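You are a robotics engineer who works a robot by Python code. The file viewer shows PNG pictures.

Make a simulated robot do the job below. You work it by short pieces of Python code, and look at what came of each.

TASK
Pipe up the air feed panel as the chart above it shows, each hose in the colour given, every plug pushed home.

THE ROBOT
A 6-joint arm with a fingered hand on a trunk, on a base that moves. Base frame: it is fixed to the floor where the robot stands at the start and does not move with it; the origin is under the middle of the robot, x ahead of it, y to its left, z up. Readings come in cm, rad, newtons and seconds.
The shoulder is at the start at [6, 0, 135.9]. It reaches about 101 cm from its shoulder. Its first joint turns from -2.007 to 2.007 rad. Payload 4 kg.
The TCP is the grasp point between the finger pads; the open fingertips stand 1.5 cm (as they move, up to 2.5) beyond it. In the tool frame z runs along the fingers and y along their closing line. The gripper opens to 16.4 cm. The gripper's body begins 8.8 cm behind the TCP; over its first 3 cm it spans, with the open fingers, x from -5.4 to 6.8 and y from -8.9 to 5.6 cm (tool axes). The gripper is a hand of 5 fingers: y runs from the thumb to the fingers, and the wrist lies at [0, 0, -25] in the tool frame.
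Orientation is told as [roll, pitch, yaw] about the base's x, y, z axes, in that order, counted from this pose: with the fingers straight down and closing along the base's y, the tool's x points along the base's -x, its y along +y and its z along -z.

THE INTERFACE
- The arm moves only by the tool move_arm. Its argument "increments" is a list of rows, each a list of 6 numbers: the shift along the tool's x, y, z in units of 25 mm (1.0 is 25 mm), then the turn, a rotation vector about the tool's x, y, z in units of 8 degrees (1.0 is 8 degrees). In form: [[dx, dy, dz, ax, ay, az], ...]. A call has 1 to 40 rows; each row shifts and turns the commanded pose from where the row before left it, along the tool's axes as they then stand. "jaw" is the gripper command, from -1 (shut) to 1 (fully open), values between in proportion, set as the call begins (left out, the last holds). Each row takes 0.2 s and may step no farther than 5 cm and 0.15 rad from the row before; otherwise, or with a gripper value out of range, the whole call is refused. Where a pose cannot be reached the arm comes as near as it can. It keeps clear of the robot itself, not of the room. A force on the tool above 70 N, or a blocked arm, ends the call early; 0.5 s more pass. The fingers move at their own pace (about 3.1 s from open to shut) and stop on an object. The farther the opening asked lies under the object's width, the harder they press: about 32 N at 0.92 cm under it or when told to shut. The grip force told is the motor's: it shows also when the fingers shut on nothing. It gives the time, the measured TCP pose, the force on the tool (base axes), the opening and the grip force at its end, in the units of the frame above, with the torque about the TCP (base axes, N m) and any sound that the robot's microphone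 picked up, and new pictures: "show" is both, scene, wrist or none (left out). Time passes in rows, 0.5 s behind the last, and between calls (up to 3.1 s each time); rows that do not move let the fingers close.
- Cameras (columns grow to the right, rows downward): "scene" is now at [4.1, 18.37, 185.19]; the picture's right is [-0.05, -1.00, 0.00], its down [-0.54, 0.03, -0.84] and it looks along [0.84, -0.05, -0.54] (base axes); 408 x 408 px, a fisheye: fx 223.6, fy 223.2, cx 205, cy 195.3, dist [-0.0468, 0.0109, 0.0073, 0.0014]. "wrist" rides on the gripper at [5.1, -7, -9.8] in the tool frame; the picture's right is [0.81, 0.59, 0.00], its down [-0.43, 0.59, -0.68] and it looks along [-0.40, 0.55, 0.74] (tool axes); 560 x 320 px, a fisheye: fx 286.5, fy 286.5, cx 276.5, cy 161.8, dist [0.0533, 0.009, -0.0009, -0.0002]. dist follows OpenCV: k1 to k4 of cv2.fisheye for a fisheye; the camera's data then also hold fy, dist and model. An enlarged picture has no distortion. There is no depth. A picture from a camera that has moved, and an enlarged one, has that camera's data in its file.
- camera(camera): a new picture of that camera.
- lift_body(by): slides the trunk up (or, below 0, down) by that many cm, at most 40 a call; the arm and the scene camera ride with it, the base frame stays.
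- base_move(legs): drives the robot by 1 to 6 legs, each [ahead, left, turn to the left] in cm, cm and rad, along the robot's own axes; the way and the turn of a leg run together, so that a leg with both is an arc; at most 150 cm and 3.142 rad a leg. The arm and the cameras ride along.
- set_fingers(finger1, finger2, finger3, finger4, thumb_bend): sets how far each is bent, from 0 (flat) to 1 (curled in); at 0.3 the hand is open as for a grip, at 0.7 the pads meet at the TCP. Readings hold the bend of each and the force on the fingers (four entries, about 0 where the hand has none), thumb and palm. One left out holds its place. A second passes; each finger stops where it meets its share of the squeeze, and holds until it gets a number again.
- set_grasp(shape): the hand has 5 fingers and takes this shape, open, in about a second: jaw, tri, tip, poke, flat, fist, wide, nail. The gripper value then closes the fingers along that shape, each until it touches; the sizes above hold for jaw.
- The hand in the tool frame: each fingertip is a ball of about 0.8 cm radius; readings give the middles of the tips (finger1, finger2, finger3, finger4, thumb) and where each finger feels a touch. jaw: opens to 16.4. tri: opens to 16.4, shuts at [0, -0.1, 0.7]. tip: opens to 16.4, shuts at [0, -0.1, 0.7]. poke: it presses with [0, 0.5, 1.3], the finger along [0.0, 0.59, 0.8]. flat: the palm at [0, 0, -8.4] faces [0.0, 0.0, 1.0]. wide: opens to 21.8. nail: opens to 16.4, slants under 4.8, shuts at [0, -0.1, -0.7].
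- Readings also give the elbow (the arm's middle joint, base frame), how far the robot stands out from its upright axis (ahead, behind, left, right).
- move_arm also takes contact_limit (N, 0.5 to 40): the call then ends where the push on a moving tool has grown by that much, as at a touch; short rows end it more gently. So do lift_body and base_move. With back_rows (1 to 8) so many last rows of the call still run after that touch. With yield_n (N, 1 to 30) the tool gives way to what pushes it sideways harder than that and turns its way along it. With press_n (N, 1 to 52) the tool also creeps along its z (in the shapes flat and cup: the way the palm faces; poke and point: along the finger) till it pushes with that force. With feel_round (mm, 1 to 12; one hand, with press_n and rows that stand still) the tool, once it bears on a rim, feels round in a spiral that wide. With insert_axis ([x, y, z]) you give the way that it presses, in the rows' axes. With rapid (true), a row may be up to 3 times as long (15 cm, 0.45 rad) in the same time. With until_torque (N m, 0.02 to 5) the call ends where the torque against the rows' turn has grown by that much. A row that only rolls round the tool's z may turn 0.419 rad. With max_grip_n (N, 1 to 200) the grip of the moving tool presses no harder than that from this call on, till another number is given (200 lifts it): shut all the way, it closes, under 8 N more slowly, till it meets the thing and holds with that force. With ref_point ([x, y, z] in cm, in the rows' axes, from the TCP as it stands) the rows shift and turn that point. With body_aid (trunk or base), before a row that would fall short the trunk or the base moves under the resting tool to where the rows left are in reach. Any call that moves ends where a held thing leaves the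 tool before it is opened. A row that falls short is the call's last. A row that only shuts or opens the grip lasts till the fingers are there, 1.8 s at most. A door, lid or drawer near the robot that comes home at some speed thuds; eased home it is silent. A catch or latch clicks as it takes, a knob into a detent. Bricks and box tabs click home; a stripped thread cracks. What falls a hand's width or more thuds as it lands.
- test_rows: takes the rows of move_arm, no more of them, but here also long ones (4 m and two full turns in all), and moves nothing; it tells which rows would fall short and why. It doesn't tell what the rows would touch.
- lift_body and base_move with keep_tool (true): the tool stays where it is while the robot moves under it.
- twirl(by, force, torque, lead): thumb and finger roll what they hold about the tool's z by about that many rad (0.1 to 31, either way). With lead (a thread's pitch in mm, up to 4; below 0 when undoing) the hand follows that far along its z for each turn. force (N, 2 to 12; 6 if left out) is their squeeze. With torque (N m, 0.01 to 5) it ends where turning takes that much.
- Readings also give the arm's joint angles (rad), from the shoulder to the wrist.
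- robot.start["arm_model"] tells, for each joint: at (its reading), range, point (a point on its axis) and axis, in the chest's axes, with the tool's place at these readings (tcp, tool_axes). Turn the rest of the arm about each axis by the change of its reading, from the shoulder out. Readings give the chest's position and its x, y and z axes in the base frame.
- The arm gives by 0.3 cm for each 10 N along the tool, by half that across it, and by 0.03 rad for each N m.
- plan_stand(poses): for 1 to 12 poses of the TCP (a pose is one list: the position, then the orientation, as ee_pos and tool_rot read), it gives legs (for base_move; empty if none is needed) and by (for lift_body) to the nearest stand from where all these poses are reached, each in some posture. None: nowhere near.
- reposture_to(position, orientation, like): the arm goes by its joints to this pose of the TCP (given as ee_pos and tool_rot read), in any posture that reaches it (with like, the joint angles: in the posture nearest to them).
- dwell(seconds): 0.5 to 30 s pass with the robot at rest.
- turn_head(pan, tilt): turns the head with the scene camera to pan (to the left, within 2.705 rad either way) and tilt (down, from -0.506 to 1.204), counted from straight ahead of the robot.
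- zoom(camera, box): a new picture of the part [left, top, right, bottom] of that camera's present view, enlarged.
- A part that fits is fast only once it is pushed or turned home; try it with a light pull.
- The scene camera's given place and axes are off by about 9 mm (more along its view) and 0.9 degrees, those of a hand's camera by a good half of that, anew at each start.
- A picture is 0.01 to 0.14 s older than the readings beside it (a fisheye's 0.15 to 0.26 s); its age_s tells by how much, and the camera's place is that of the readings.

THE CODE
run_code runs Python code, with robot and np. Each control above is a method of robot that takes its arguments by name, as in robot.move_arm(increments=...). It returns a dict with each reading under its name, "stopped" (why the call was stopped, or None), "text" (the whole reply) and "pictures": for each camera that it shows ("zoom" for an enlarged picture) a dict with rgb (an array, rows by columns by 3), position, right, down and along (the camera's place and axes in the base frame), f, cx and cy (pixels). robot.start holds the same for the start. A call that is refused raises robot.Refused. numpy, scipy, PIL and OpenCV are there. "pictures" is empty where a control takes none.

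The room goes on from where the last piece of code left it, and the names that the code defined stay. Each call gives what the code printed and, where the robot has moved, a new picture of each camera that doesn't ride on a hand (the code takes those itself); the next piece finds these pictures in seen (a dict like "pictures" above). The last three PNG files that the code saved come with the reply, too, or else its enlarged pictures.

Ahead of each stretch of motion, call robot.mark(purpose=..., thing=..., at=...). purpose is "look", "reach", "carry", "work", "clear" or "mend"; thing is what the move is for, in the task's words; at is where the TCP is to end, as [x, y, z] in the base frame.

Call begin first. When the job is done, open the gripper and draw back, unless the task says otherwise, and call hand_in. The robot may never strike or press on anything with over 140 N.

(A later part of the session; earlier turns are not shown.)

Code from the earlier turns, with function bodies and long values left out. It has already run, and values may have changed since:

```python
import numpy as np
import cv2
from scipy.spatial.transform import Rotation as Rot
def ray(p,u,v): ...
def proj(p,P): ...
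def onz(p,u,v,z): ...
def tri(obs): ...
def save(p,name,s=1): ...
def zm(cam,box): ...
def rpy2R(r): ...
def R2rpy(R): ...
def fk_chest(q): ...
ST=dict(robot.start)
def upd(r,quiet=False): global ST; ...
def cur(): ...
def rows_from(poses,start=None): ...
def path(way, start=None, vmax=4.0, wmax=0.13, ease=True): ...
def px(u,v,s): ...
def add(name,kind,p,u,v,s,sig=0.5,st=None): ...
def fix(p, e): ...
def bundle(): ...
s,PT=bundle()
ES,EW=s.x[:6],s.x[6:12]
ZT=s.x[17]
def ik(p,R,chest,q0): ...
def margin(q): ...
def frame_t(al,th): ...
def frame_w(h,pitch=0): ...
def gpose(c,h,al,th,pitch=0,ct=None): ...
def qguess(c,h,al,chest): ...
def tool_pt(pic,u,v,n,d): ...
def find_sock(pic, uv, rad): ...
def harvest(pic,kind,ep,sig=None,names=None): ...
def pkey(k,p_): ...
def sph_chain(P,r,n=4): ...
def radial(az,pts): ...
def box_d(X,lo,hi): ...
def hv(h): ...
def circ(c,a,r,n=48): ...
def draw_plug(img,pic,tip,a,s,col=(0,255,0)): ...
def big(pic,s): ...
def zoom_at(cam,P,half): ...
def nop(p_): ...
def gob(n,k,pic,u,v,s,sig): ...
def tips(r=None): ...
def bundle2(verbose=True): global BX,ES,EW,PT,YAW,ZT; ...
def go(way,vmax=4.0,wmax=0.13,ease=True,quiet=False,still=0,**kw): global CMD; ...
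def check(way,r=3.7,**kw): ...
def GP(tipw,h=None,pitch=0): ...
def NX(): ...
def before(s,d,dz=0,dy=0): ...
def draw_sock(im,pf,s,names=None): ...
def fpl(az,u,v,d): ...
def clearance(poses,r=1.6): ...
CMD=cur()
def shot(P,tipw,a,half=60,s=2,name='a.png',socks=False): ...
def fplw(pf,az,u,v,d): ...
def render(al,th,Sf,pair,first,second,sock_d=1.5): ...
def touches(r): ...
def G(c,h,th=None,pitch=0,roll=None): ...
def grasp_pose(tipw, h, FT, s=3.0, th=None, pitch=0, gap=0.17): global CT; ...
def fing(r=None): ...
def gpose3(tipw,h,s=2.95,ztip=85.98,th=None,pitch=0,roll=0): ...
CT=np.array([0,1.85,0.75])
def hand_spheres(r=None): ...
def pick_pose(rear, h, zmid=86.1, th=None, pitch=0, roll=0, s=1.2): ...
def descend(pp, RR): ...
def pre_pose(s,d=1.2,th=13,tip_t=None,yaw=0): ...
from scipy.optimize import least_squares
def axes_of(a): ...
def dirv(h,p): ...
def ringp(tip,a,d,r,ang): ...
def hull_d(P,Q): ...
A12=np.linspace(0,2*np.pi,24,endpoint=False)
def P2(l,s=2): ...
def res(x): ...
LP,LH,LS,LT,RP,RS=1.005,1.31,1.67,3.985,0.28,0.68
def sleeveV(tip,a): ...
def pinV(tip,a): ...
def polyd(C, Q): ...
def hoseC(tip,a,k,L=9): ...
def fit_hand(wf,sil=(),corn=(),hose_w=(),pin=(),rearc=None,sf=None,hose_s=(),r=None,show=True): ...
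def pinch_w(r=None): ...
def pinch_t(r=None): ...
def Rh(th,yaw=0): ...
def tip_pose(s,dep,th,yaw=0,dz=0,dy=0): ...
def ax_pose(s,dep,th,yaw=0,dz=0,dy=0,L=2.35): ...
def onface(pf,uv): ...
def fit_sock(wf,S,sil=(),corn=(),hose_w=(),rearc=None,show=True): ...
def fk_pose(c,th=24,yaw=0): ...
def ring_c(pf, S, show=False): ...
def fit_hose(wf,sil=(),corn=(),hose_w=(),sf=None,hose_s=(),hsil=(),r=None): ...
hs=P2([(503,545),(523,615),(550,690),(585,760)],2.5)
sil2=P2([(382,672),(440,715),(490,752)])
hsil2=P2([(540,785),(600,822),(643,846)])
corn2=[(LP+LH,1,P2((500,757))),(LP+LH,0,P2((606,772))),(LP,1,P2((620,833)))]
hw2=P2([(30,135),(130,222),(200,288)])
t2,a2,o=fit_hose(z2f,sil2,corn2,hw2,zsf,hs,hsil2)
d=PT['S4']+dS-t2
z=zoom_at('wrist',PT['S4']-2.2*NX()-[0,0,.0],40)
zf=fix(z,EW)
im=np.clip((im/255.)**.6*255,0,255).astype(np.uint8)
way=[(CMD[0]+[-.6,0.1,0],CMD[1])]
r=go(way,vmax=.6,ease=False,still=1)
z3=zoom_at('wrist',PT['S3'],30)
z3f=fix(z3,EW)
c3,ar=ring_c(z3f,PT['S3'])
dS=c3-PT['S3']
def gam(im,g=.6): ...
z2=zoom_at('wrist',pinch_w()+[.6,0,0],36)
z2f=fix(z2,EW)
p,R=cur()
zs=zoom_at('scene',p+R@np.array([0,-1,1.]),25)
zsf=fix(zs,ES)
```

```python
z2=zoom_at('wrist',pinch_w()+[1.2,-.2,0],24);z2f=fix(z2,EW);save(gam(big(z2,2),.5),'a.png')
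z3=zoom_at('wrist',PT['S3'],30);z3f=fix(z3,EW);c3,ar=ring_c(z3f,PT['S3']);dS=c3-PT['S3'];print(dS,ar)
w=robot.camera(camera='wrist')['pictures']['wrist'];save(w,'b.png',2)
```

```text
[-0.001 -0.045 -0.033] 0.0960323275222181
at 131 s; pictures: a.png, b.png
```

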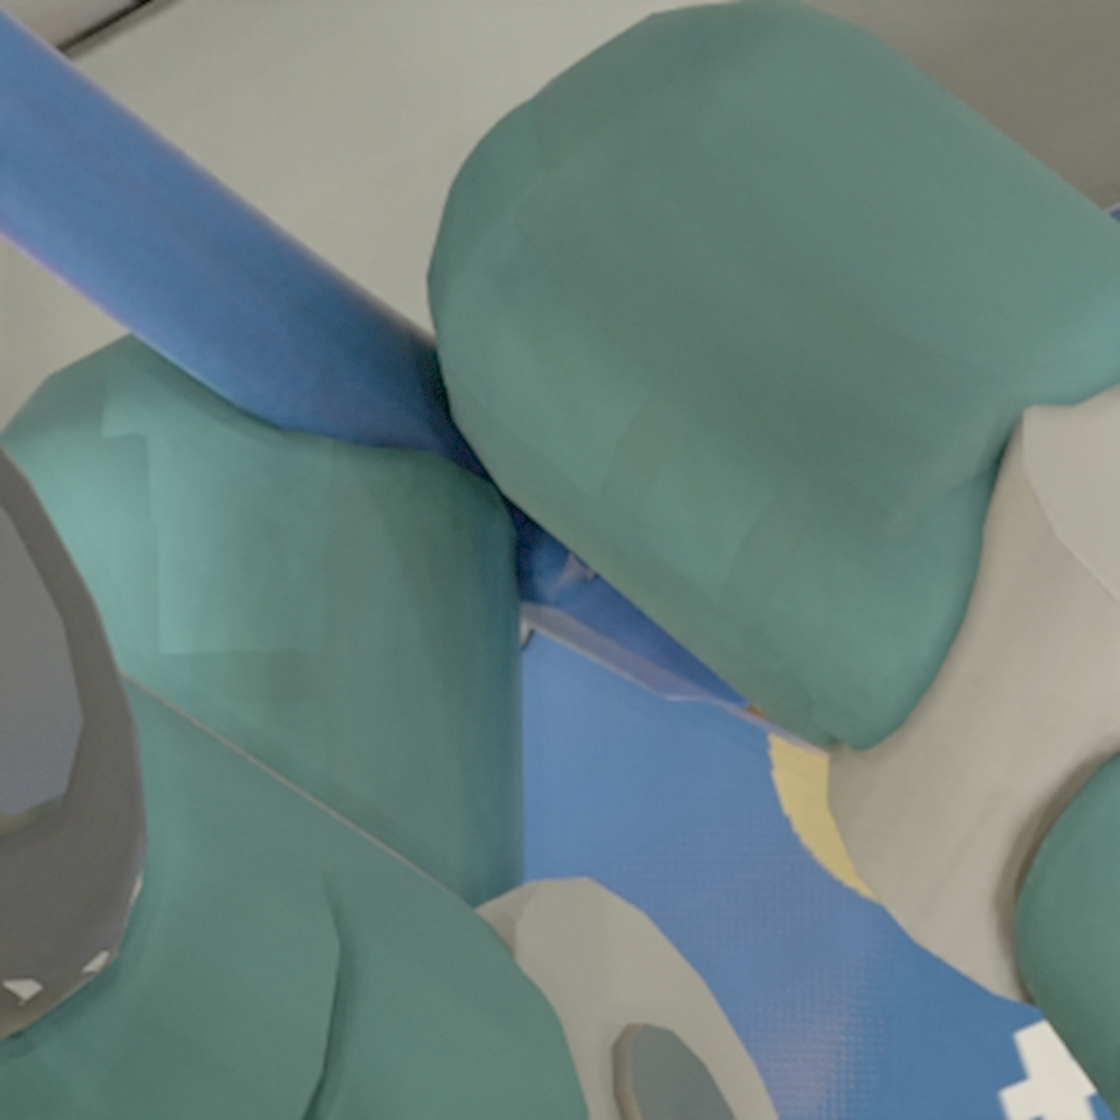

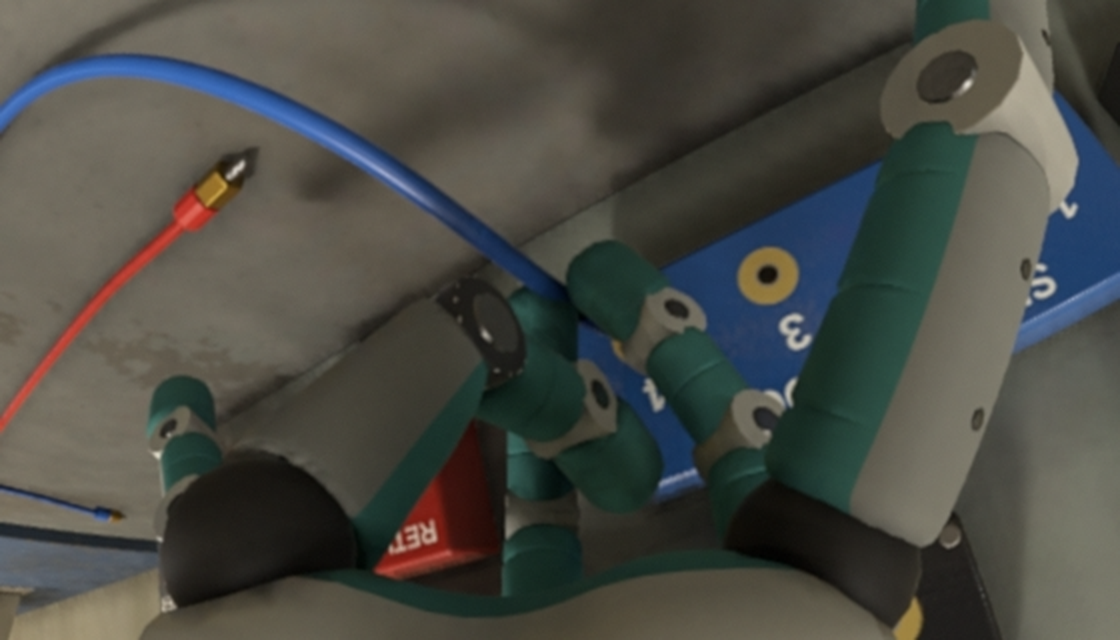

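```python
def fit_prop(wf,S,sil=(),corn=(),hsil=(),rimpts=(),r=None):
    r=r or ST;p=np.array(r['ee_pos']);R=rpy2R(r['tool_rot']);t=touches(r);rc=p+R@((np.array(t[1])+t[2])/2);pxcm=wf['f']/14
    def res(x):
        tip=x[:3];a=dirv(x[3],x[4]);out=[]
        if len(sil): out.append(hull_d(proj(wf,sleeveV(tip,a)),sil)/pxcm/.015)
        if len(hsil): out.append(hull_d(proj(wf,np.vstack([ringp(tip,a,d,RS,x[5]+np.arange(6)*np.pi/3) for d in(LP,LP+LH)])),hsil)/pxcm/.015)
        for (d,k,uv) in corn: out.append((proj(wf,ringp(tip,a,d,RS,x[5]+k*np.pi/3))[0]-uv)/pxcm/.04)
        if len(rimpts): out.append(hull_d(proj(wf,ringp(tip,a,LT-.1,RS,A12)),rimpts)/pxcm/.03)
        out.append((tip-(LT-.05)*a-rc)/.1);out.append([((tip-RP*a-S)@NX()+RP)/.06])
        return np.concatenate([np.ravel(o) for o in out])
    best=None
    for ro in np.arange(6)*np.pi/3:
        o=least_squares(res,np.r_[S,0,0,ro])
        if best is None or o.cost<best.cost: best=o
    x=best.x;J=best.jac;cov=np.linalg.inv(J.T@J+1e-6*np.eye(len(x)));tip=x[:3];a=dirv(x[3],x[4])
    print('tip rel',tip-S,'head %.1f pitch %.1f'%(x[3],x[4]),'sd',np.sqrt(np.diag(cov))[:5],'rms %.2f'%np.sqrt(np.mean(best.fun**2)),np.round(best.fun,1))
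    return tip,a
sil=P2([(525,622),(590,657),(665,697)]);hsil=P2([(740,714),(780,734),(825,753)])
for corn in([],[(LP+LH,0,P2((722,703)))]):
    t2,a2=fit_prop(z2f,PT['S4']+dS,sil,corn,hsil if corn else (),P2([(530,603),(570,588),(596,574)]))
im=gam(big(z2,2),.5);draw_plug(im,z2f,t2,a2,2);draw_sock(im,z2f,2);save(im,'a.png')
```

```text
tip rel [0.011 0.594 0.585] head 9.8 pitch 8.7 sd [0.057 0.307 0.383 4.747 5.693] rms 0.21 [-0.2 -0.   0.1  0.1 -0.1  0.1  0.1  0.6 -0.   0.1]
tip rel [-0.015  0.815  0.783] head 13.5 pitch 11.8 sd [0.05  0.073 0.155 1.332 2.33 ] rms 0.35 [-0.4  0.1  0.5  0.3  0.2 -0.6 -0.2 -0.1 -0.2 -0.2  0.2  0.7  0.5 -0.1 -0.3]
at 131 s; pictures: a.png
```

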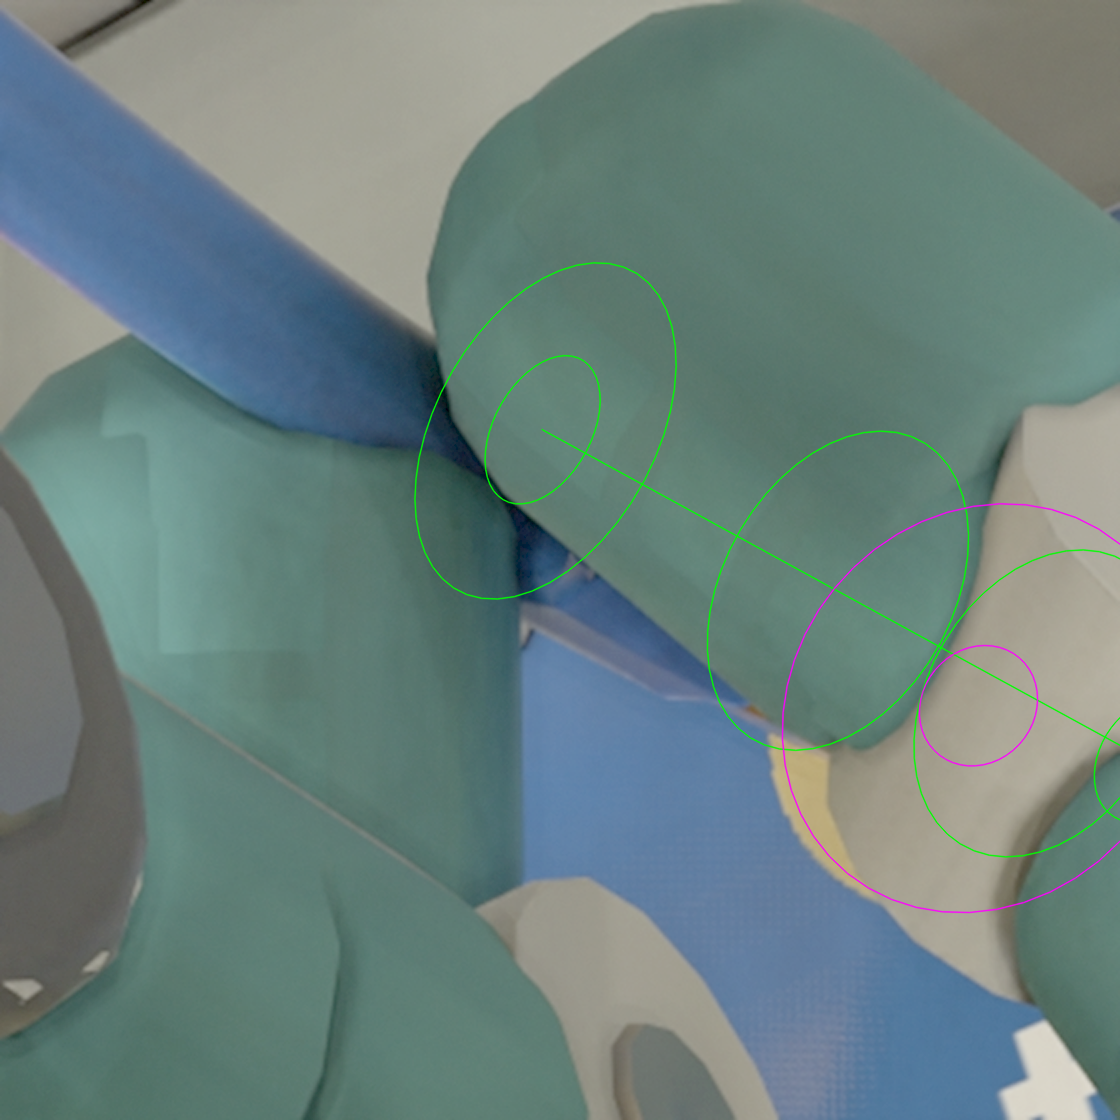

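```python
sil=P2([(525,622),(590,657),(665,697),(690,701),(718,703)])
for hs_ in((),hsil):
    t2,a2=fit_prop(z2f,PT['S4']+dS,sil,[],hs_,P2([(530,603),(570,588),(596,574)]))
im=gam(big(z2,2),.5);draw_plug(im,z2f,t2,a2,2);draw_sock(im,z2f,2);save(im,'a.png')
```

```text
tip rel [0.031 0.145 0.031] head 3.4 pitch 0.7 sd [0.049 0.128 0.091 2.161 1.407] rms 0.32 [-0.3 -0.   0.3 -0.1 -0.   0.4 -0.  -0.1 -0.7  0.4 -0.1  0.5]
tip rel [0.03  0.178 0.039] head 4.0 pitch 0.9 sd [0.049 0.12  0.09  2.009 1.396] rms 0.34 [-0.5 -0.   0.5 -0.  -0.   0.3  0.2 -0.5  0.3 -0.  -0.  -0.7  0.3 -0.1  0.4]
at 131 s; pictures: a.png
```

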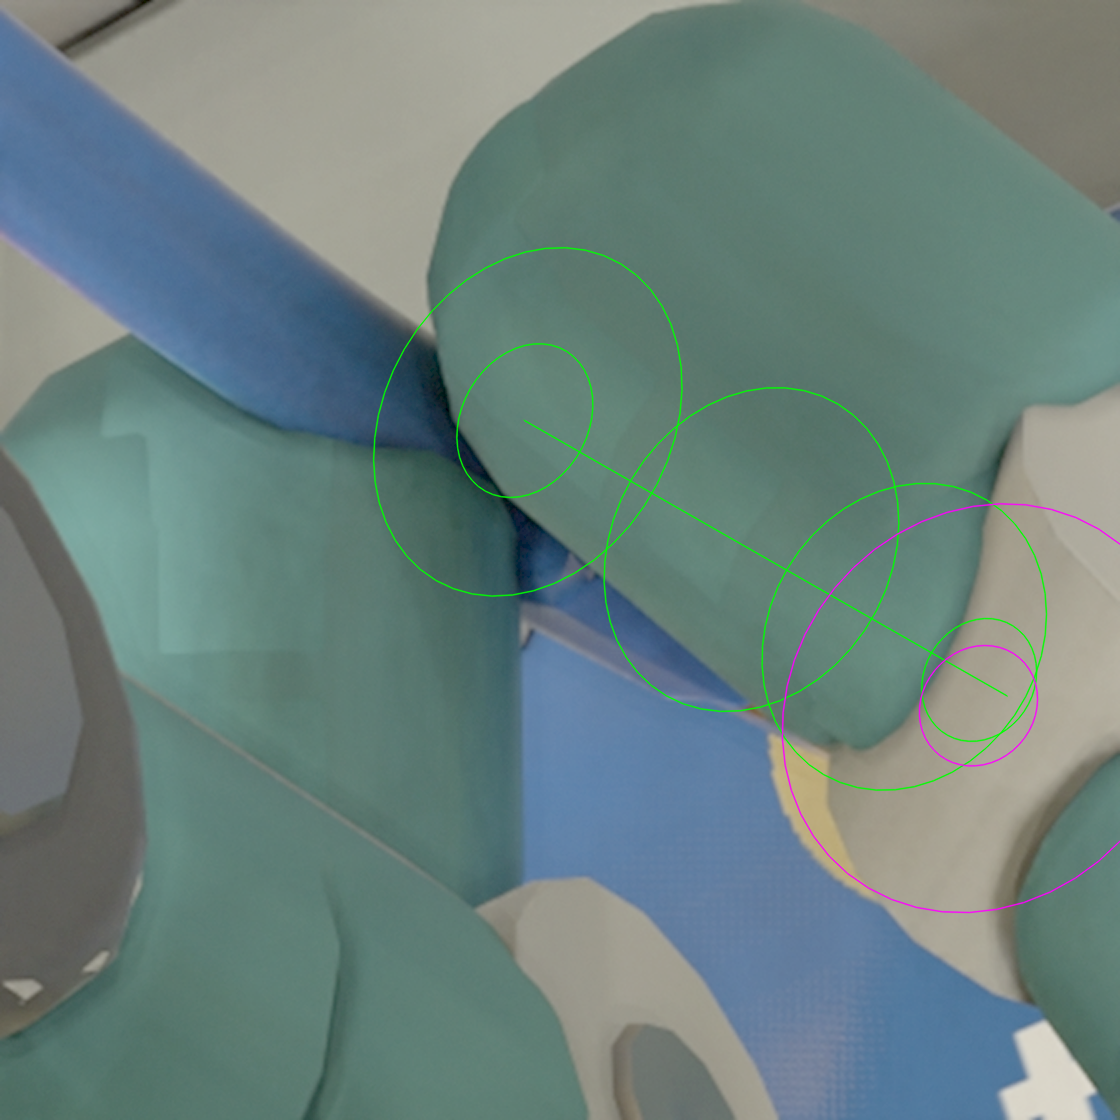

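```python
def about(pose,c_t,d,yaw=0,tilt=0):
    p,R=pose;c=p+R@c_t;R2=Rot.from_rotvec([0,0,np.radians(yaw)]).as_matrix()@R@Rot.from_rotvec([np.radians(tilt),0,0]).as_matrix()
    return c+np.array(d)-R2@c_t,R2
rc_t=np.array([-.1,1.55,1.05])
way=[about(CMD,rc_t,[.1,.4,0],-7),about(CMD,rc_t,[.7,.45,0],-7),about(CMD,rc_t,[1.5,.15,.03],-4)]
robot.mark(purpose='work',thing='blue hose plug into SUPPLY BLOCK 4',at=[float(x) for x in way[-1][0]])
r=go(way,vmax=.35,wmax=.06,ease=False,contact_limit=8,still=1);fing()
z3=zoom_at('wrist',PT['S3'],30);z3f=fix(z3,EW);c3,ar=ring_c(z3f,PT['S3']);dS=c3-PT['S3'];print(dS,ar)
z2=zoom_at('wrist',pinch_w()+[1.2,-.2,0],28);z2f=fix(z2,EW);im=gam(big(z2,2),.6);draw_sock(im,z2f,2);save(im,'a.png')
print(pinch_w()-PT['S4']);print(r['text'][:900])
```

```text
t 131.9 stop: stopped in row 4: the held thing left the tool; the commanded pose is now the measured one pos [80.36, 6.87, 93.88] rot [0.412, -0.003, -1.637] F [-2.3, -0.5, -0.6] T [0.01, -0.02, -0.02] w 11.73 gf 1.0 q [-0.143, 0.651, 0.0, 1.911, -0.473, 0.195, 0.663]
   err [0. 0. 0.] ff [0.0, 3.2] []
  f 1 N 0.0 bend 0.0 u,z,v [-3.58 -1.12 11.22] Z 93.44 
  f 2 N 0.0 bend 0.65 u,z,v [1.05 0.79 1.19] Z 93.57 
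  f 3 N 3.2 bend 0.69 u,z,v [ 1.19  0.55 -0.46] Z 93.85 touch [ 1.68  1.31 -0.2 ] Z 93.35
  f 4 N 0.1 bend 0.02 u,z,v [ -3.66  -1.1  -11.15] Z 93.46 
[ 0.     0.013 -0.086] 0.09499834864770189
[-4.489  0.802 -0.021]
clock: 131.9
ee_pos: [80.36, 6.87, 93.88]
tool_rot: [0.412, -0.003, -1.637]
wrist_force: [-2.3, -0.5, -0.6]
torque: [0.01, -0.02, -0.02]
grip_width: 11.73
gripper_force: 1.0
shape: fingers
bend: [0.0, 0.65, 0.69, 0.02, 1.0]
finger forces: [0.0, 0.0, 3.2, 0.1, 0.0, 0.1]
fingertips: [[11.22, -3.58, -1.12], [1.19, 1.05, 0.79], [-0.46, 1.19, 0.55], [-11.15, -3.66, -1.1], [0.05, 2.9, -4.05]]
touch: [-, -, [-0.2, 1.68, 1.31], -, -]
joint angles: [-0.143, 0.651, 0.0, 1.911, -0.473, 0.195, 0.663]
elbow: [45.18, 3.56, 148.44]
joints allow a turn about the tool's z of: [2.443, -3.665]
trunk travel left (down, up): [-75.7, 23.3]
robot x, y, heading: [14.46, 0.01, 0.008]
stands out: [69.2, 33.2, 30.8, 30.8]
chest position: [14.93, 0.22, 122.91]
chest axes: [[1.0, 0.0046, -0.0015], [-0.0046, 1.0, -0.0009], [0.0015, 0.001, 1.0]]
head pan, tilt: [-0.052, 0.572]
stopped in row 4: the held thing left the
at 132 s; pictures: scene, a.png
```

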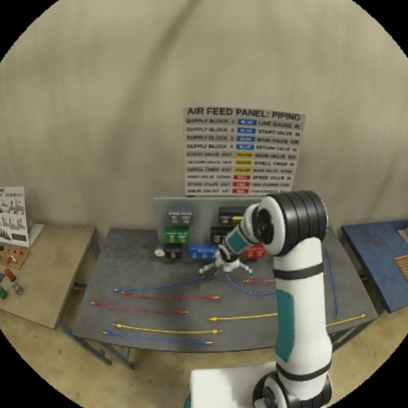

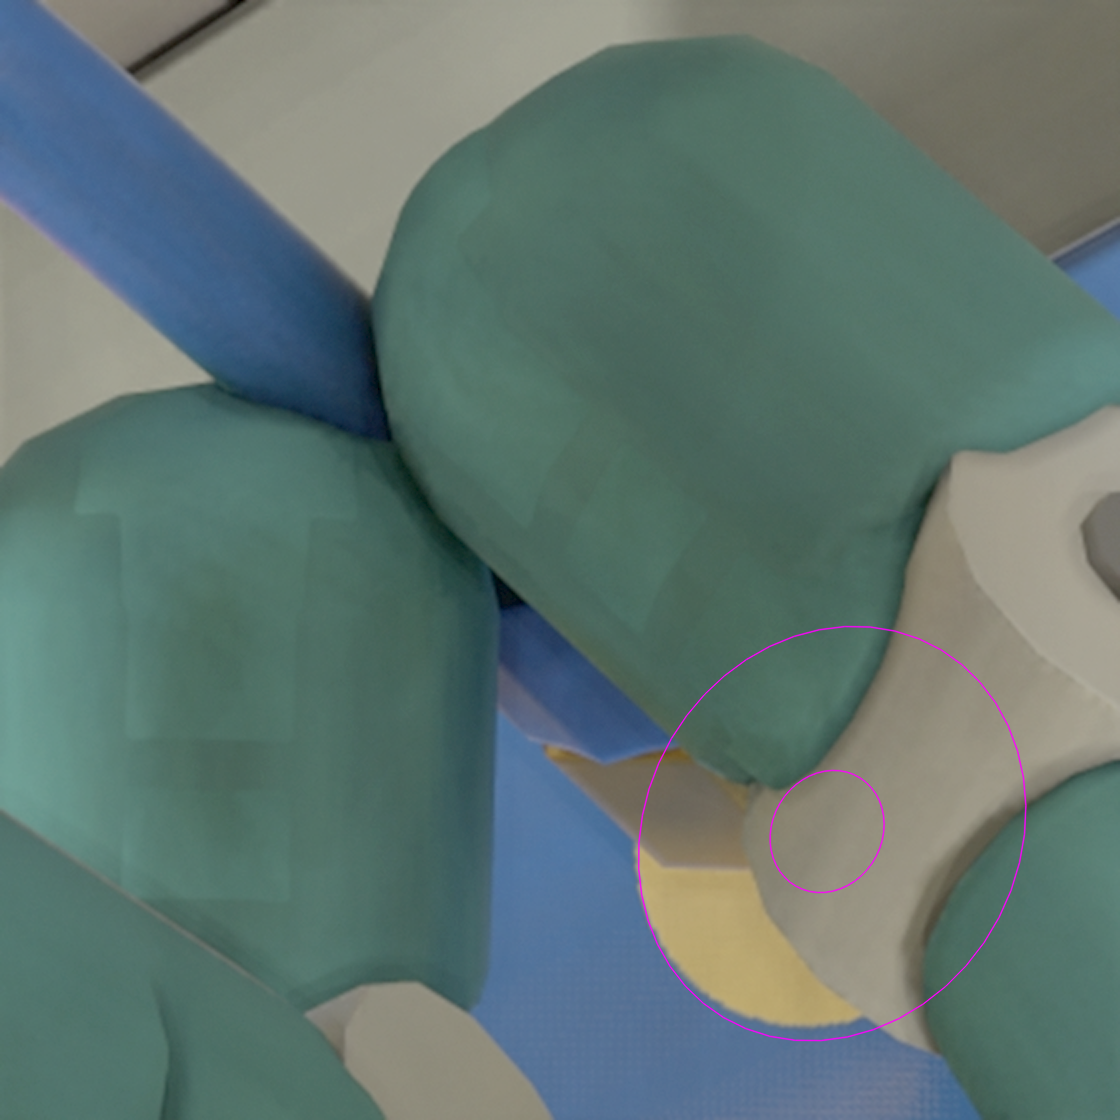

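```python
z3=zoom_at('wrist',PT['S3'],30);z3f=fix(z3,EW);c3,ar=ring_c(z3f,PT['S3']);dS2=c3-PT['S3'];print(dS,dS2)
sil=P2([(498,705),(520,728),(545,745)])
corn=[(LP+LH,1,P2((548,752))),(LP,1,P2((663,867))),(LP+LH,0,P2((688,752)))]
hw=P2([(40,120),(150,220),(270,330)])
t_,a_,o=fit_sock(z2f,PT['S4']+dS,sil,corn,hw);print(np.round(o.fun,1),t_-LT*a_)
p,R=cur();print(p+np.array(ST['fingertips'][1:3])@R.T,p+R@touches(ST)[2])
z=zoom_at('wrist',pinch_w()+[1.2,-.2,0],28);zf=fix(z,EW);im=gam(big(z,2),.6);draw_sock(im,zf,2);draw_plug(im,zf,t_,a_,2);save(im,'a.png')
```

```text
[ 0.     0.013 -0.086] [-0.001 -0.056 -0.086]
depth 0.32 dy 0.09 dz -0.11 head -5.6 pitch 4.0 sd [0.139 0.043 0.058 0.799 1.353] rms 1.36
[-2.3 -1.4 -1.2 -1.4  0.2  2.4 -1.8  0.1  0.   0.8 -0.7 -2.2  1.3 -1.6 -0.1 -0. ] [82.525  6.81  93.282]
[[81.714  7.972 93.573]
 [81.637  6.324 93.854]] [82.406  6.532 93.353]
at 133 s; pictures: a.png
```

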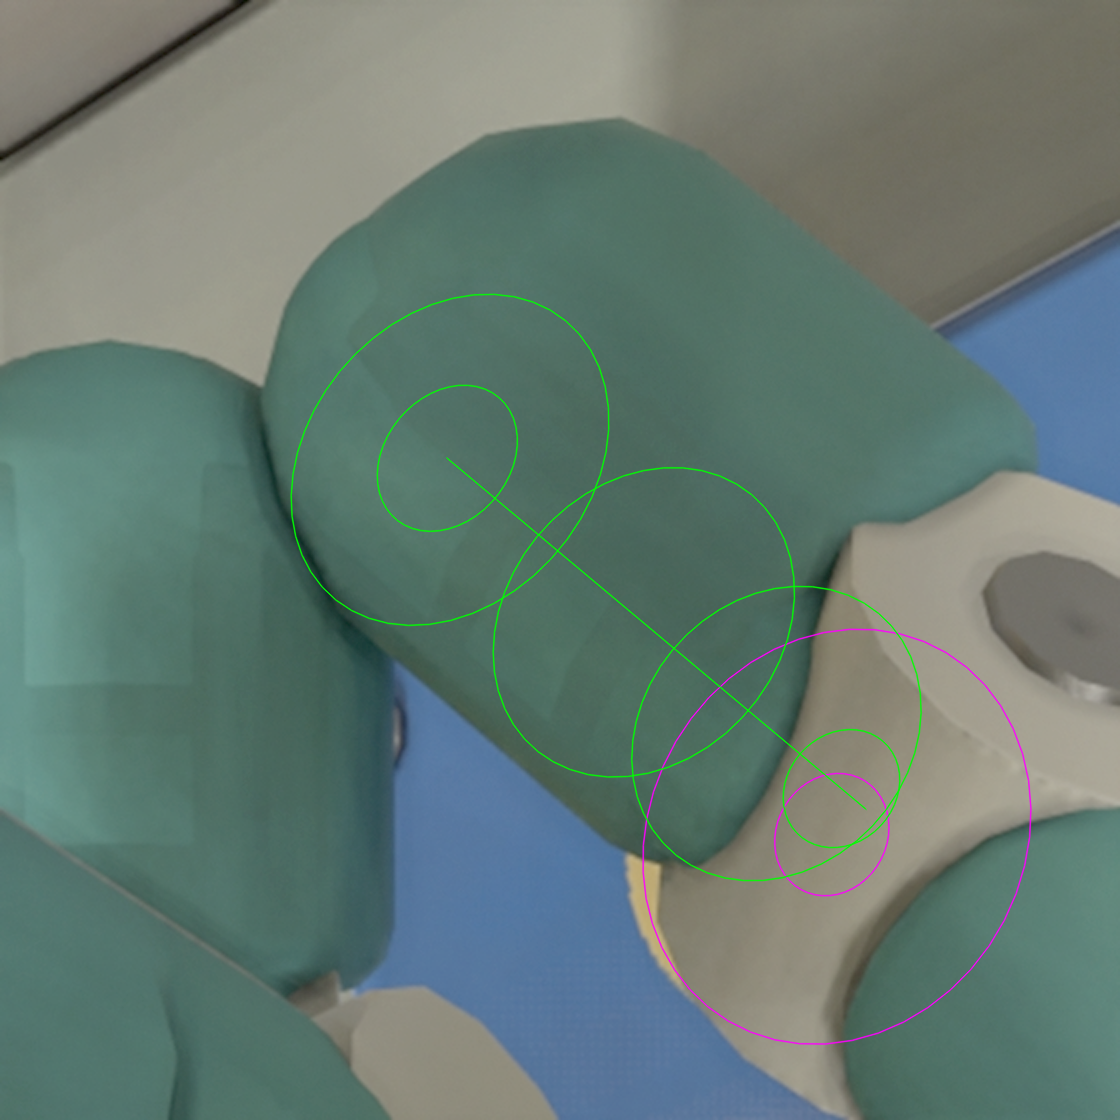

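```python
w=robot.camera(camera='wrist')['pictures']['wrist'];save(w,'a.png',2)
zs=zoom_at('scene',np.array([75,-5,86.]),60);zsf=fix(zs,ES);save(zs,'b.png',2.5)
```

```text
at 133 s; pictures: a.png, b.png
```

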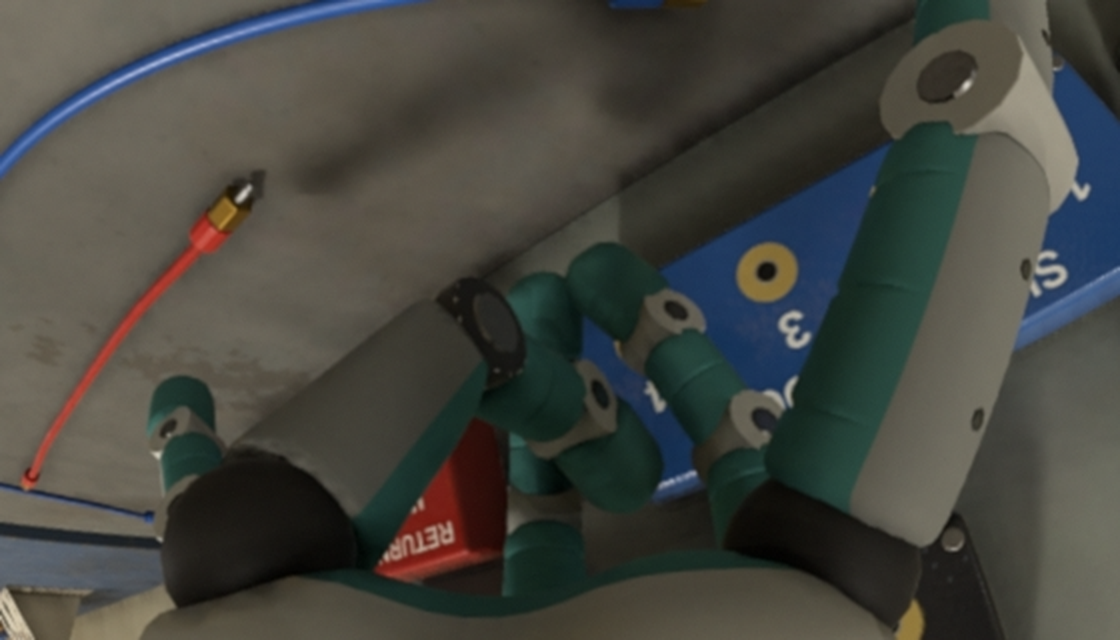

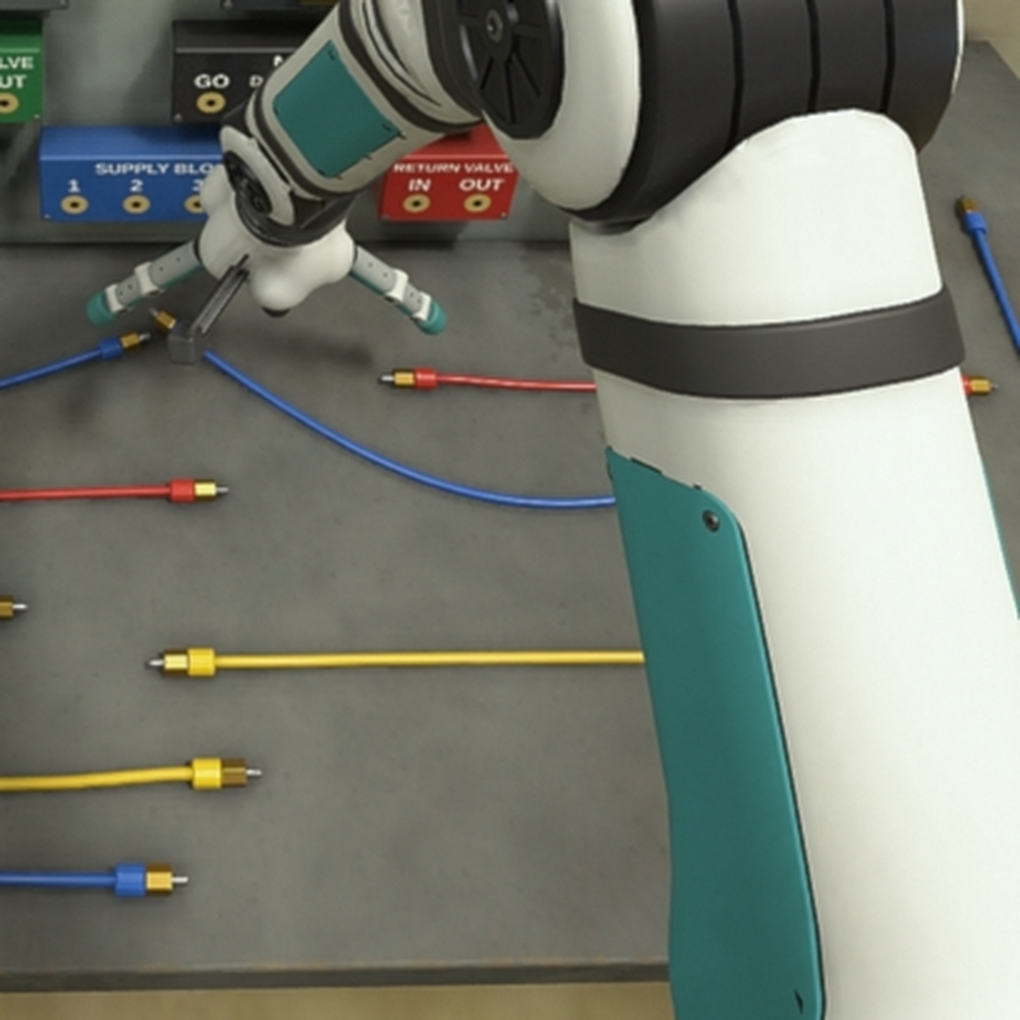

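```python
EOFF=[]
def go(way,vmax=4.0,wmax=0.13,ease=True,quiet=False,still=0,**kw):
    global CMD,EOFF
    ps=path(way,CMD,vmax,wmax,ease);rows=rows_from(ps,CMD)+[[0.]*6]*still
    assert len(rows)<=40,len(rows)
    r=upd(robot.move_arm(increments=rows,**kw),True)
    if r['stopped']: CMD=cur();EOFF=[np.zeros(3)]
    else:
        CMD=ps[-1]
        if np.linalg.norm(r['wrist_force'])<2: EOFF.append(cur()[0]-CMD[0])
    if not quiet: rep(r,len(rows))
    return r
def rep(r,n=''):
    extra=[l for l in r['text'].split('\n') if any(k in l for k in('sound','hear','click','thud','short'))]
    print('t',r['clock'],n,'| stop:',(r['stopped'] or '')[:70],'| pos',r['ee_pos'],'err',np.round(cur()[0]-CMD[0],2),'F',r['wrist_force'],'ff',r['finger forces'][:5],'j6',r['joint angles'][5],extra)
def sf(**k):
    r=upd(robot.set_fingers(**k),True);rep(r,'fingers');return r
def eoff(): return np.mean(EOFF[-8:],0) if EOFF else np.zeros(3)
def best():
    p,R=cur()
    if np.linalg.norm(ST['wrist_force'])>2.5: return p,R
    return .5*p+.5*(CMD[0]+eoff()),R
def wfix(pic):
    q=fix(pic,EW);q['position']=q['position']+best()[0]-cur()[0];return q
def to_cmd(pose): return pose[0]-eoff(),pose[1]
RS12=.70
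def plug_polys(tip,a,roll=None):
    ang=A12 if roll is None else roll+np.arange(12)*np.pi/6;rs=.69 if roll is None else RS12
    sl=np.vstack([ringp(tip,a,LP+LH+.1,rs,ang),ringp(tip,a,LP+LH,rs-.1,ang),ringp(tip,a,LT-.1,rs,ang),ringp(tip,a,LT,rs-.1,ang)])
    hx=np.vstack([ringp(tip,a,d,.655 if roll is None else RS,A12 if roll is None else roll+np.arange(6)*np.pi/3) for d in(LP,LP+LH)])
    ho=np.vstack([ringp(tip,a,d,.3,A12) for d in(LT,LT+2.0)])
    return sl,hx,ho
def colmask(rgb):
    g=cv2.GaussianBlur(rgb,(0,0),1).astype(np.float32);mx=g.max(2);sat=(mx-g.min(2))/(mx+8)
    teal=(g[...,1]>=mx-1)&(g[...,1]>1.25*g[...,0])
    return np.clip((sat-.3)/.15,0,1)*~teal,teal
from scipy.optimize import minimize
def fit_table(pf,tip0,h0,name=None,s=1):
    M,teal=colmask(pf['rgb']);Hh,Ww=M.shape;ok=~cv2.dilate(teal.astype(np.uint8),np.ones((5,5))).astype(bool)
    def mask(x):
        m=np.zeros((Hh*2,Ww*2),np.uint8)
        for V in plug_polys(np.array([x[0],x[1],ZT]),hv(x[2]*20)):
            cv2.fillConvexPoly(m,cv2.convexHull(np.round(((proj(pf,V)+.5)*2-.5)*16).astype(np.int32)),255,cv2.LINE_8,4)
        return cv2.resize(m,(Ww,Hh),interpolation=cv2.INTER_AREA)/255.
    x=np.array([tip0[0],tip0[1],h0/20]);ppc=pf['f']/np.linalg.norm(pf['position']-tip0)
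    for sg,st in((.4,.3),(.03,.08)):
        Wt=cv2.GaussianBlur(((2*M-1)*ok).astype(np.float32),(0,0),max(sg*ppc,.5))
        if sg>.1: Wt=Wt+.5
        f=lambda x:-(mask(x)*Wt).sum()/ppc**2
        x=minimize(f,x,method='Nelder-Mead',options=dict(initial_simplex=np.vstack([x,x+st*np.eye(3)]),xatol=.004,fatol=1e-3,maxfev=200)).x
    tip=np.array([x[0],x[1],ZT]);m=mask(x);q=(m*M*ok).sum()/max((m*ok).sum(),1)
    if name: im=big(pf,s);draw_plug(im,pf,tip,hv(x[2]*20),s);save(im,name)
    print('table plug',np.round(tip[:2],2),'h %.1f fill %.2f'%(x[2]*20,q));return tip,x[2]*20
P=onz(zsf,*px(160,320,2.5),ZT);zs=zoom_at('scene',P,14);zsf=fix(zs,ES);save(zs,'a.png',2.5);print(P)
```

```text
[82.104 13.869 85.754]
at 133 s; pictures: a.png
```

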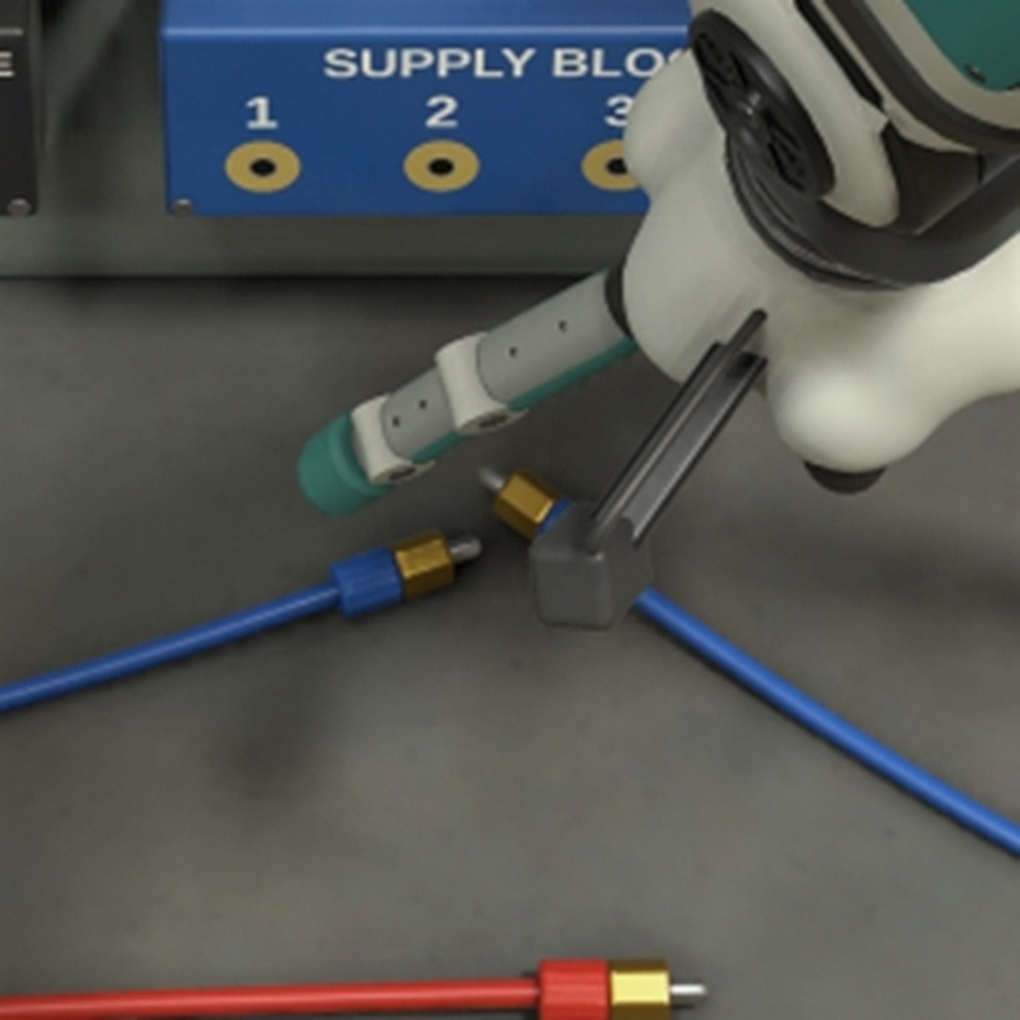

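```python
def sp(u,v,s=2.5,pic=None): return onz(pic or zsf,*px(u,v,s),ZT)
tA=sp(477,467);hA=sp(650,600);t2R=sp(481,545);r2R=sp(337,592)
hA_=np.degrees(np.arctan2(*(tA-hA)[1::-1]));print(tA,hA_,t2R,r2R)
def finger_xy(pose,half=1.9,u=2.6):
    p,R=pose;return np.array([p+R@np.array(v) for v in([11.2,-3.6,-1.1],[half,u,.72],[-half,u,.72],[-11.2,-3.6,-1.1])])
def seg_d(X,A,B):
    t=np.clip((X-A)[:2]@(B-A)[:2]/((B-A)[:2]@(B-A)[:2]),0,1);return np.linalg.norm((X-A-t*(B-A))[:2])
for dh in(0,5,10):
    pose=pick_pose(tA-LT*hv(hA_),hA_,zmid=86.0,s=.5);pose=about(pose,CT,[0,0,0],dh)
    F=finger_xy(pose);print(dh,np.round(F,1).tolist(),'f2 to B2R axis %.2f'%seg_d(F[1],t2R,r2R),clearance([pose],(3.2,11.7)))
```

```text
[83.129 14.645 85.754] 45.650657619896464 [80.773 14.66  85.754] [79.519 18.389 85.754]
0 [[68.7, 15.9, 86.6], [79.8, 14.0, 86.2], [82.6, 11.3, 86.2], [84.7, 0.2, 86.6]] f2 to B2R axis 1.14 {'table': (0.09, 'f2', 0), 'panel': (3.94, 'f4', 0), 'blocks': (1.16, 'f3', 0), 'barrel': (5.89, 'wrist', 0)}
5 [[68.4, 14.8, 86.6], [79.7, 13.9, 86.2], [82.6, 11.5, 86.2], [85.7, 0.6, 86.6]] f2 to B2R axis 1.32 {'table': (0.09, 'f2', 0), 'panel': (2.93, 'f4', 0), 'blocks': (1.07, 'f3', 0), 'barrel': (5.34, 'wrist', 0)}
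10 [[68.2, 13.7, 86.6], [79.5, 13.8, 86.2], [82.7, 11.7, 86.2], [86.7, 1.1, 86.6]] f2 to B2R axis 1.50 {'table': (0.09, 'f2', 0), 'panel': (1.96, 'f4', 0), 'blocks': (1.01, 'f3', 0), 'barrel': (4.79, 'wrist', 0)}
at 133 s; pictures: none, as the robot has not moved
```

```python
OPEN=.592
def hover(tip,h,s=.5,up=3.0,via=(),vmax=4.5,wmax=.14,dh=0,dry=False,**kw):
    pose=about(pick_pose(tip-LT*hv(h),h,zmid=86.0,s=s),CT,[0,0,up],dh)
    way=[to_cmd(w) for w in list(via)+[pose]];ps=path(way,CMD,vmax,wmax);print(len(ps),'rows',clearance(ps,(3.2,11.7)))
    if dry: print(robot.test_rows(increments=rows_from(ps,CMD))['text'][:200]);return
    return go(way,vmax,wmax,**kw)
def look_table(tip,h,half=42,name='a.png',s=1):
    z=zoom_at('wrist',tip-2.3*hv(h),half);return fit_table(wfix(z),tip,h,name,s)
hover(tA,hA_,dry=True)
robot.mark(purpose='mend',thing='blue hose plug that fell',at=[float(x) for x in tA-3.5*hv(hA_)])
sf(finger2=OPEN,finger3=OPEN)
r=hover(tA,hA_,vmax=3,still=1)
tB,hB=look_table(tA,hA_,s=1.5);print(tB-tA,ST['fingertips'])
```

```text
8 rows {'table': (3.09, 'f2', 7), 'panel': (3.94, 'f4', 7), 'blocks': (1.11, 'f3', 6), 'barrel': (5.38, 'wrist', 7)}
every row is in reach
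fingertips at the last pose, as now bent (base frame): [[68.7, 15.8, 89.6], [79.5, 12.1, 88.9], [80.5, 10.9, 89.0], [84.7, 0.3, 89.6], [80.6, 12.0, 93.9]]
t 134.0 fingers | stop:  | pos [80.41, 6.9, 93.87] err [ 0.05  0.03 -0.01] F [-1.1, -1.1, -0.5] ff [0.0, 0.1, 0.1, 0.0, 0.1] j6 0.195 []
8 rows {'table': (3.09, 'f2', 7), 'panel': (3.94, 'f4', 7), 'blocks': (1.11, 'f3', 6), 'barrel': (5.38, 'wrist', 7)}
t 136.1 9 | stop:  | pos [79.46, 10.67, 89.31] err [ 0.14 -0.07 -0.  ] F [0.5, 0.2, 0.1] ff [0.1, 0.1, 0.0, 0.1, 0.1] j6 0.466 []
table plug [82.72 14.67] h 48.8 fill 0.95
[-0.408  0.021  0.   ] [[11.22, -3.58, -1.12], [1.78, 2.44, 0.63], [-1.78, 2.48, 0.76], [-11.15, -3.66, -1.1], [0.05, 2.9, -4.05]]
at 136 s; pictures: scene, a.png
```

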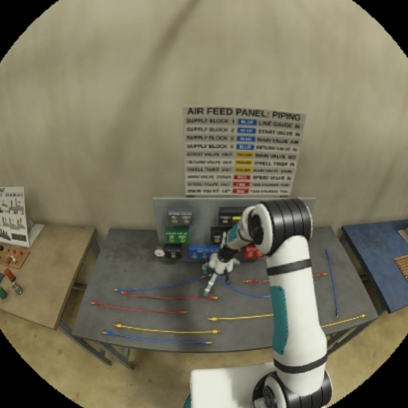

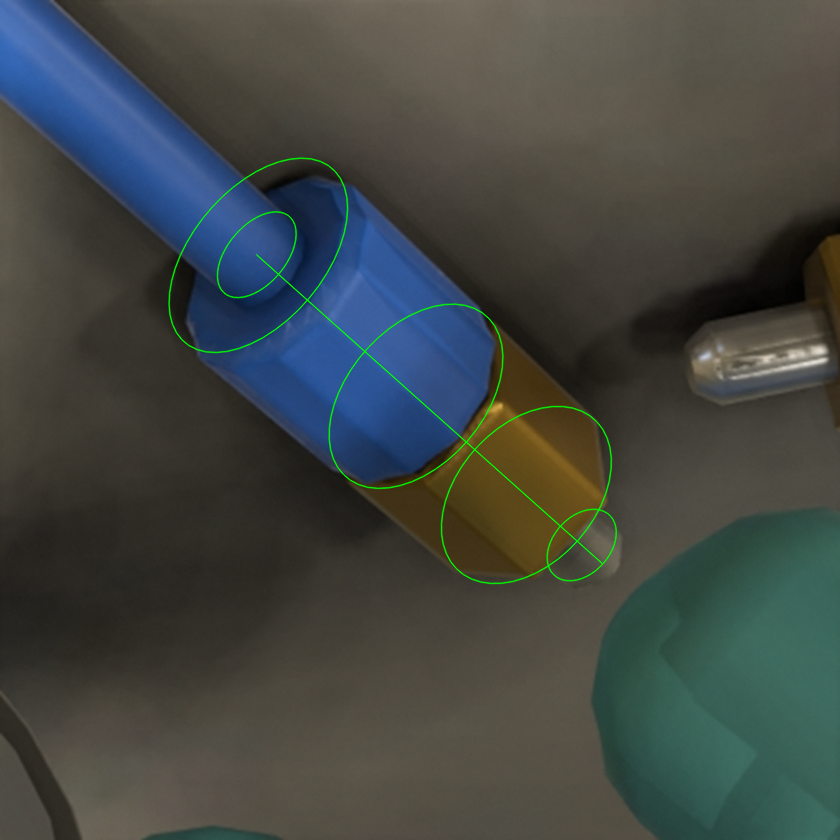

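```python
TIP0=np.array([0,4.23,1.73]);SQ=.682
def pre(s,d=1.0,th=13,yaw=0,tip_t=None):
    R=Rh(th,yaw);return PT[s]-d*NX()-R@(TIP0 if tip_t is None else tip_t),R
def pinch(tip,h,thing,s=.5,dh=0,zmid=86.0,purpose='reach'):
    pose=about(pick_pose(tip-LT*hv(h),h,zmid=zmid,s=s),CT,[0,0,0],dh)
    robot.mark(purpose=purpose,thing=thing,at=[float(x) for x in pose[0]])
    c=to_cmd(pose);r=go([(c[0]+[0,0,1.],c[1]),c],vmax=1.6,ease=True)
    r=sf(finger2=SQ,finger3=SQ);fing();return min(r['finger forces'][1:3])>2.0,c
def sock_off(pf,names,show=None):
    # offset of the sockets on the face plane, from the visible parts of their brass rings
    g=cv2.GaussianBlur(pf['rgb'],(0,0),.8).astype(np.float32);pts=[]
    from scipy.ndimage import map_coordinates
    for n in names:
        S=PT[n];l,u=axes_of(NX())
        for an in np.linspace(0,2*np.pi,72,endpoint=False):
            dv=np.cos(an)*l+np.sin(an)*u;rr=np.linspace(.62,1.3,69);uv=proj(pf,S+rr[:,None]*dv)
            if uv.min()<2 or uv[:,0].max()>g.shape[1]-3 or uv[:,1].max()>g.shape[0]-3: continue
            c=np.stack([map_coordinates(g[...,k],uv.T[::-1],order=1) for k in range(3)],1);ch=c/(c.sum(1,keepdims=True)+10)
            br=(np.abs(ch[:,0]-.45)<.045)&(np.abs(ch[:,1]-.36)<.035)&(ch[:,2]<.22)
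            j=np.where(br[:-1]&~br[1:])[0]
            if len(j)!=1 or j[0]<6 or j[0]>60 or not br[j[0]-6:j[0]].all(): continue
            j=j[0];a_,b_=c[j-5],c[j+7];w=((c[j-5:j+8]-b_)@(a_-b_))/((a_-b_)@(a_-b_)+1e-6);k=np.argmax(w<.5)
            if k==0: continue
            r_=rr[j-5+k-1]+.01*(w[k-1]-.5)/(w[k-1]-w[k]+1e-9);pts.append(np.r_[r_*np.cos(an),r_*np.sin(an),proj(pf,S+r_*dv)])
    if len(pts)<6: print('no ring');return np.zeros(3),0
    pts=np.array(pts);o=least_squares(lambda x:np.r_[(np.hypot(*(pts[:,:2]-x).T)-.94)/.012,x/.15],[0,0],loss='cauchy')
    inl=np.abs(o.fun[:-2])<2.5;print('ring off',np.round(o.x,3),'pts',inl.sum(),'/',len(pts))
    return o.x[0]*l+o.x[1]*u,int(inl.sum())
def look_hand(s,left=None,half=44,name='a.png',back=1.6):
    global zH,zHf,dS
    p,R=cur();zH=zoom_at('wrist',p+R@TIP0-back*NX()-.5*NX(),half);zHf=fix(zH,EW)
    z3=zoom_at('wrist',PT[s]+[0,2.3 if left else 0,0],75 if left else 40);dS,n=sock_off(fix(z3,EW),[s]+([left] if left else []))
    im=gam(big(zH,2),.75);save(im,name)
ok,c=pinch(tB,hB,'blue hose plug that fell',purpose='mend')
if ok:
    pe=to_cmd(pre('S4',1.0,13,-3))
    robot.mark(purpose='carry',thing='blue hose plug to SUPPLY BLOCK 4',at=[float(x) for x in pe[0]])
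    way=[about(c,CT,[-.3,-.5,2.5],-8),about(pe,CT,[-1,1,-1.],12),pe]
    r=go(way,vmax=4.5,wmax=.2,rapid=True,still=1);fing()
    look_hand('S4','S3')
```

```text
t 137.2 3 | stop:  | pos [79.02, 10.74, 86.34] err [0.04 0.11 0.02] F [0.2, -0.3, -0.6] ff [0.0, 0.0, 0.0, 0.0, 0.0] j6 0.436 []
t 138.5 fingers | stop:  | pos [79.15, 10.8, 86.67] err [0.17 0.17 0.35] F [0.3, 0.6, 5.6] ff [0.1, 6.9, 7.9, 0.0, 0.1] j6 0.431 []
  f 1 N 0.1 bend 0.0 u,z,v [-3.58 -1.12 11.22] Z 86.92 
  f 2 N 6.9 bend 0.64 u,z,v [1.12 1.02 1.25] Z 85.93 touch [1.24 1.15 0.73] Z 85.83
  f 3 N 7.9 bend 0.64 u,z,v [ 1.23  0.96 -1.18] Z 86.02 touch [ 1.08  1.11 -0.7 ] Z 85.84
  f 4 N 0.0 bend 0.02 u,z,v [ -3.66  -1.1  -11.15] Z 86.93 
t 140.4 7 | stop:  | pos [80.61, 6.69, 94.54] err [ 0.03 -0.01  0.08] F [0.0, 0.2, -0.4] ff [0.1, 5.3, 5.5, 0.0, 0.0] j6 0.471 []
  f 1 N 0.1 bend 0.0 u,z,v [-3.58 -1.12 11.22] Z 94.87 
  f 2 N 5.3 bend 0.64 u,z,v [1.08 1.08 1.2 ] Z 93.74 touch [1.14 1.04 0.68] Z 93.79
  f 3 N 5.5 bend 0.64 u,z,v [ 1.23  0.96 -1.18] Z 93.88 touch [ 1.14  1.11 -0.7 ] Z 93.71
  f 4 N 0.0 bend 0.02 u,z,v [ -3.66  -1.1  -11.15] Z 94.74 
ring off [ 0.126 -0.1  ] pts 97 / 97
at 140 s; pictures: scene, a.png
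```

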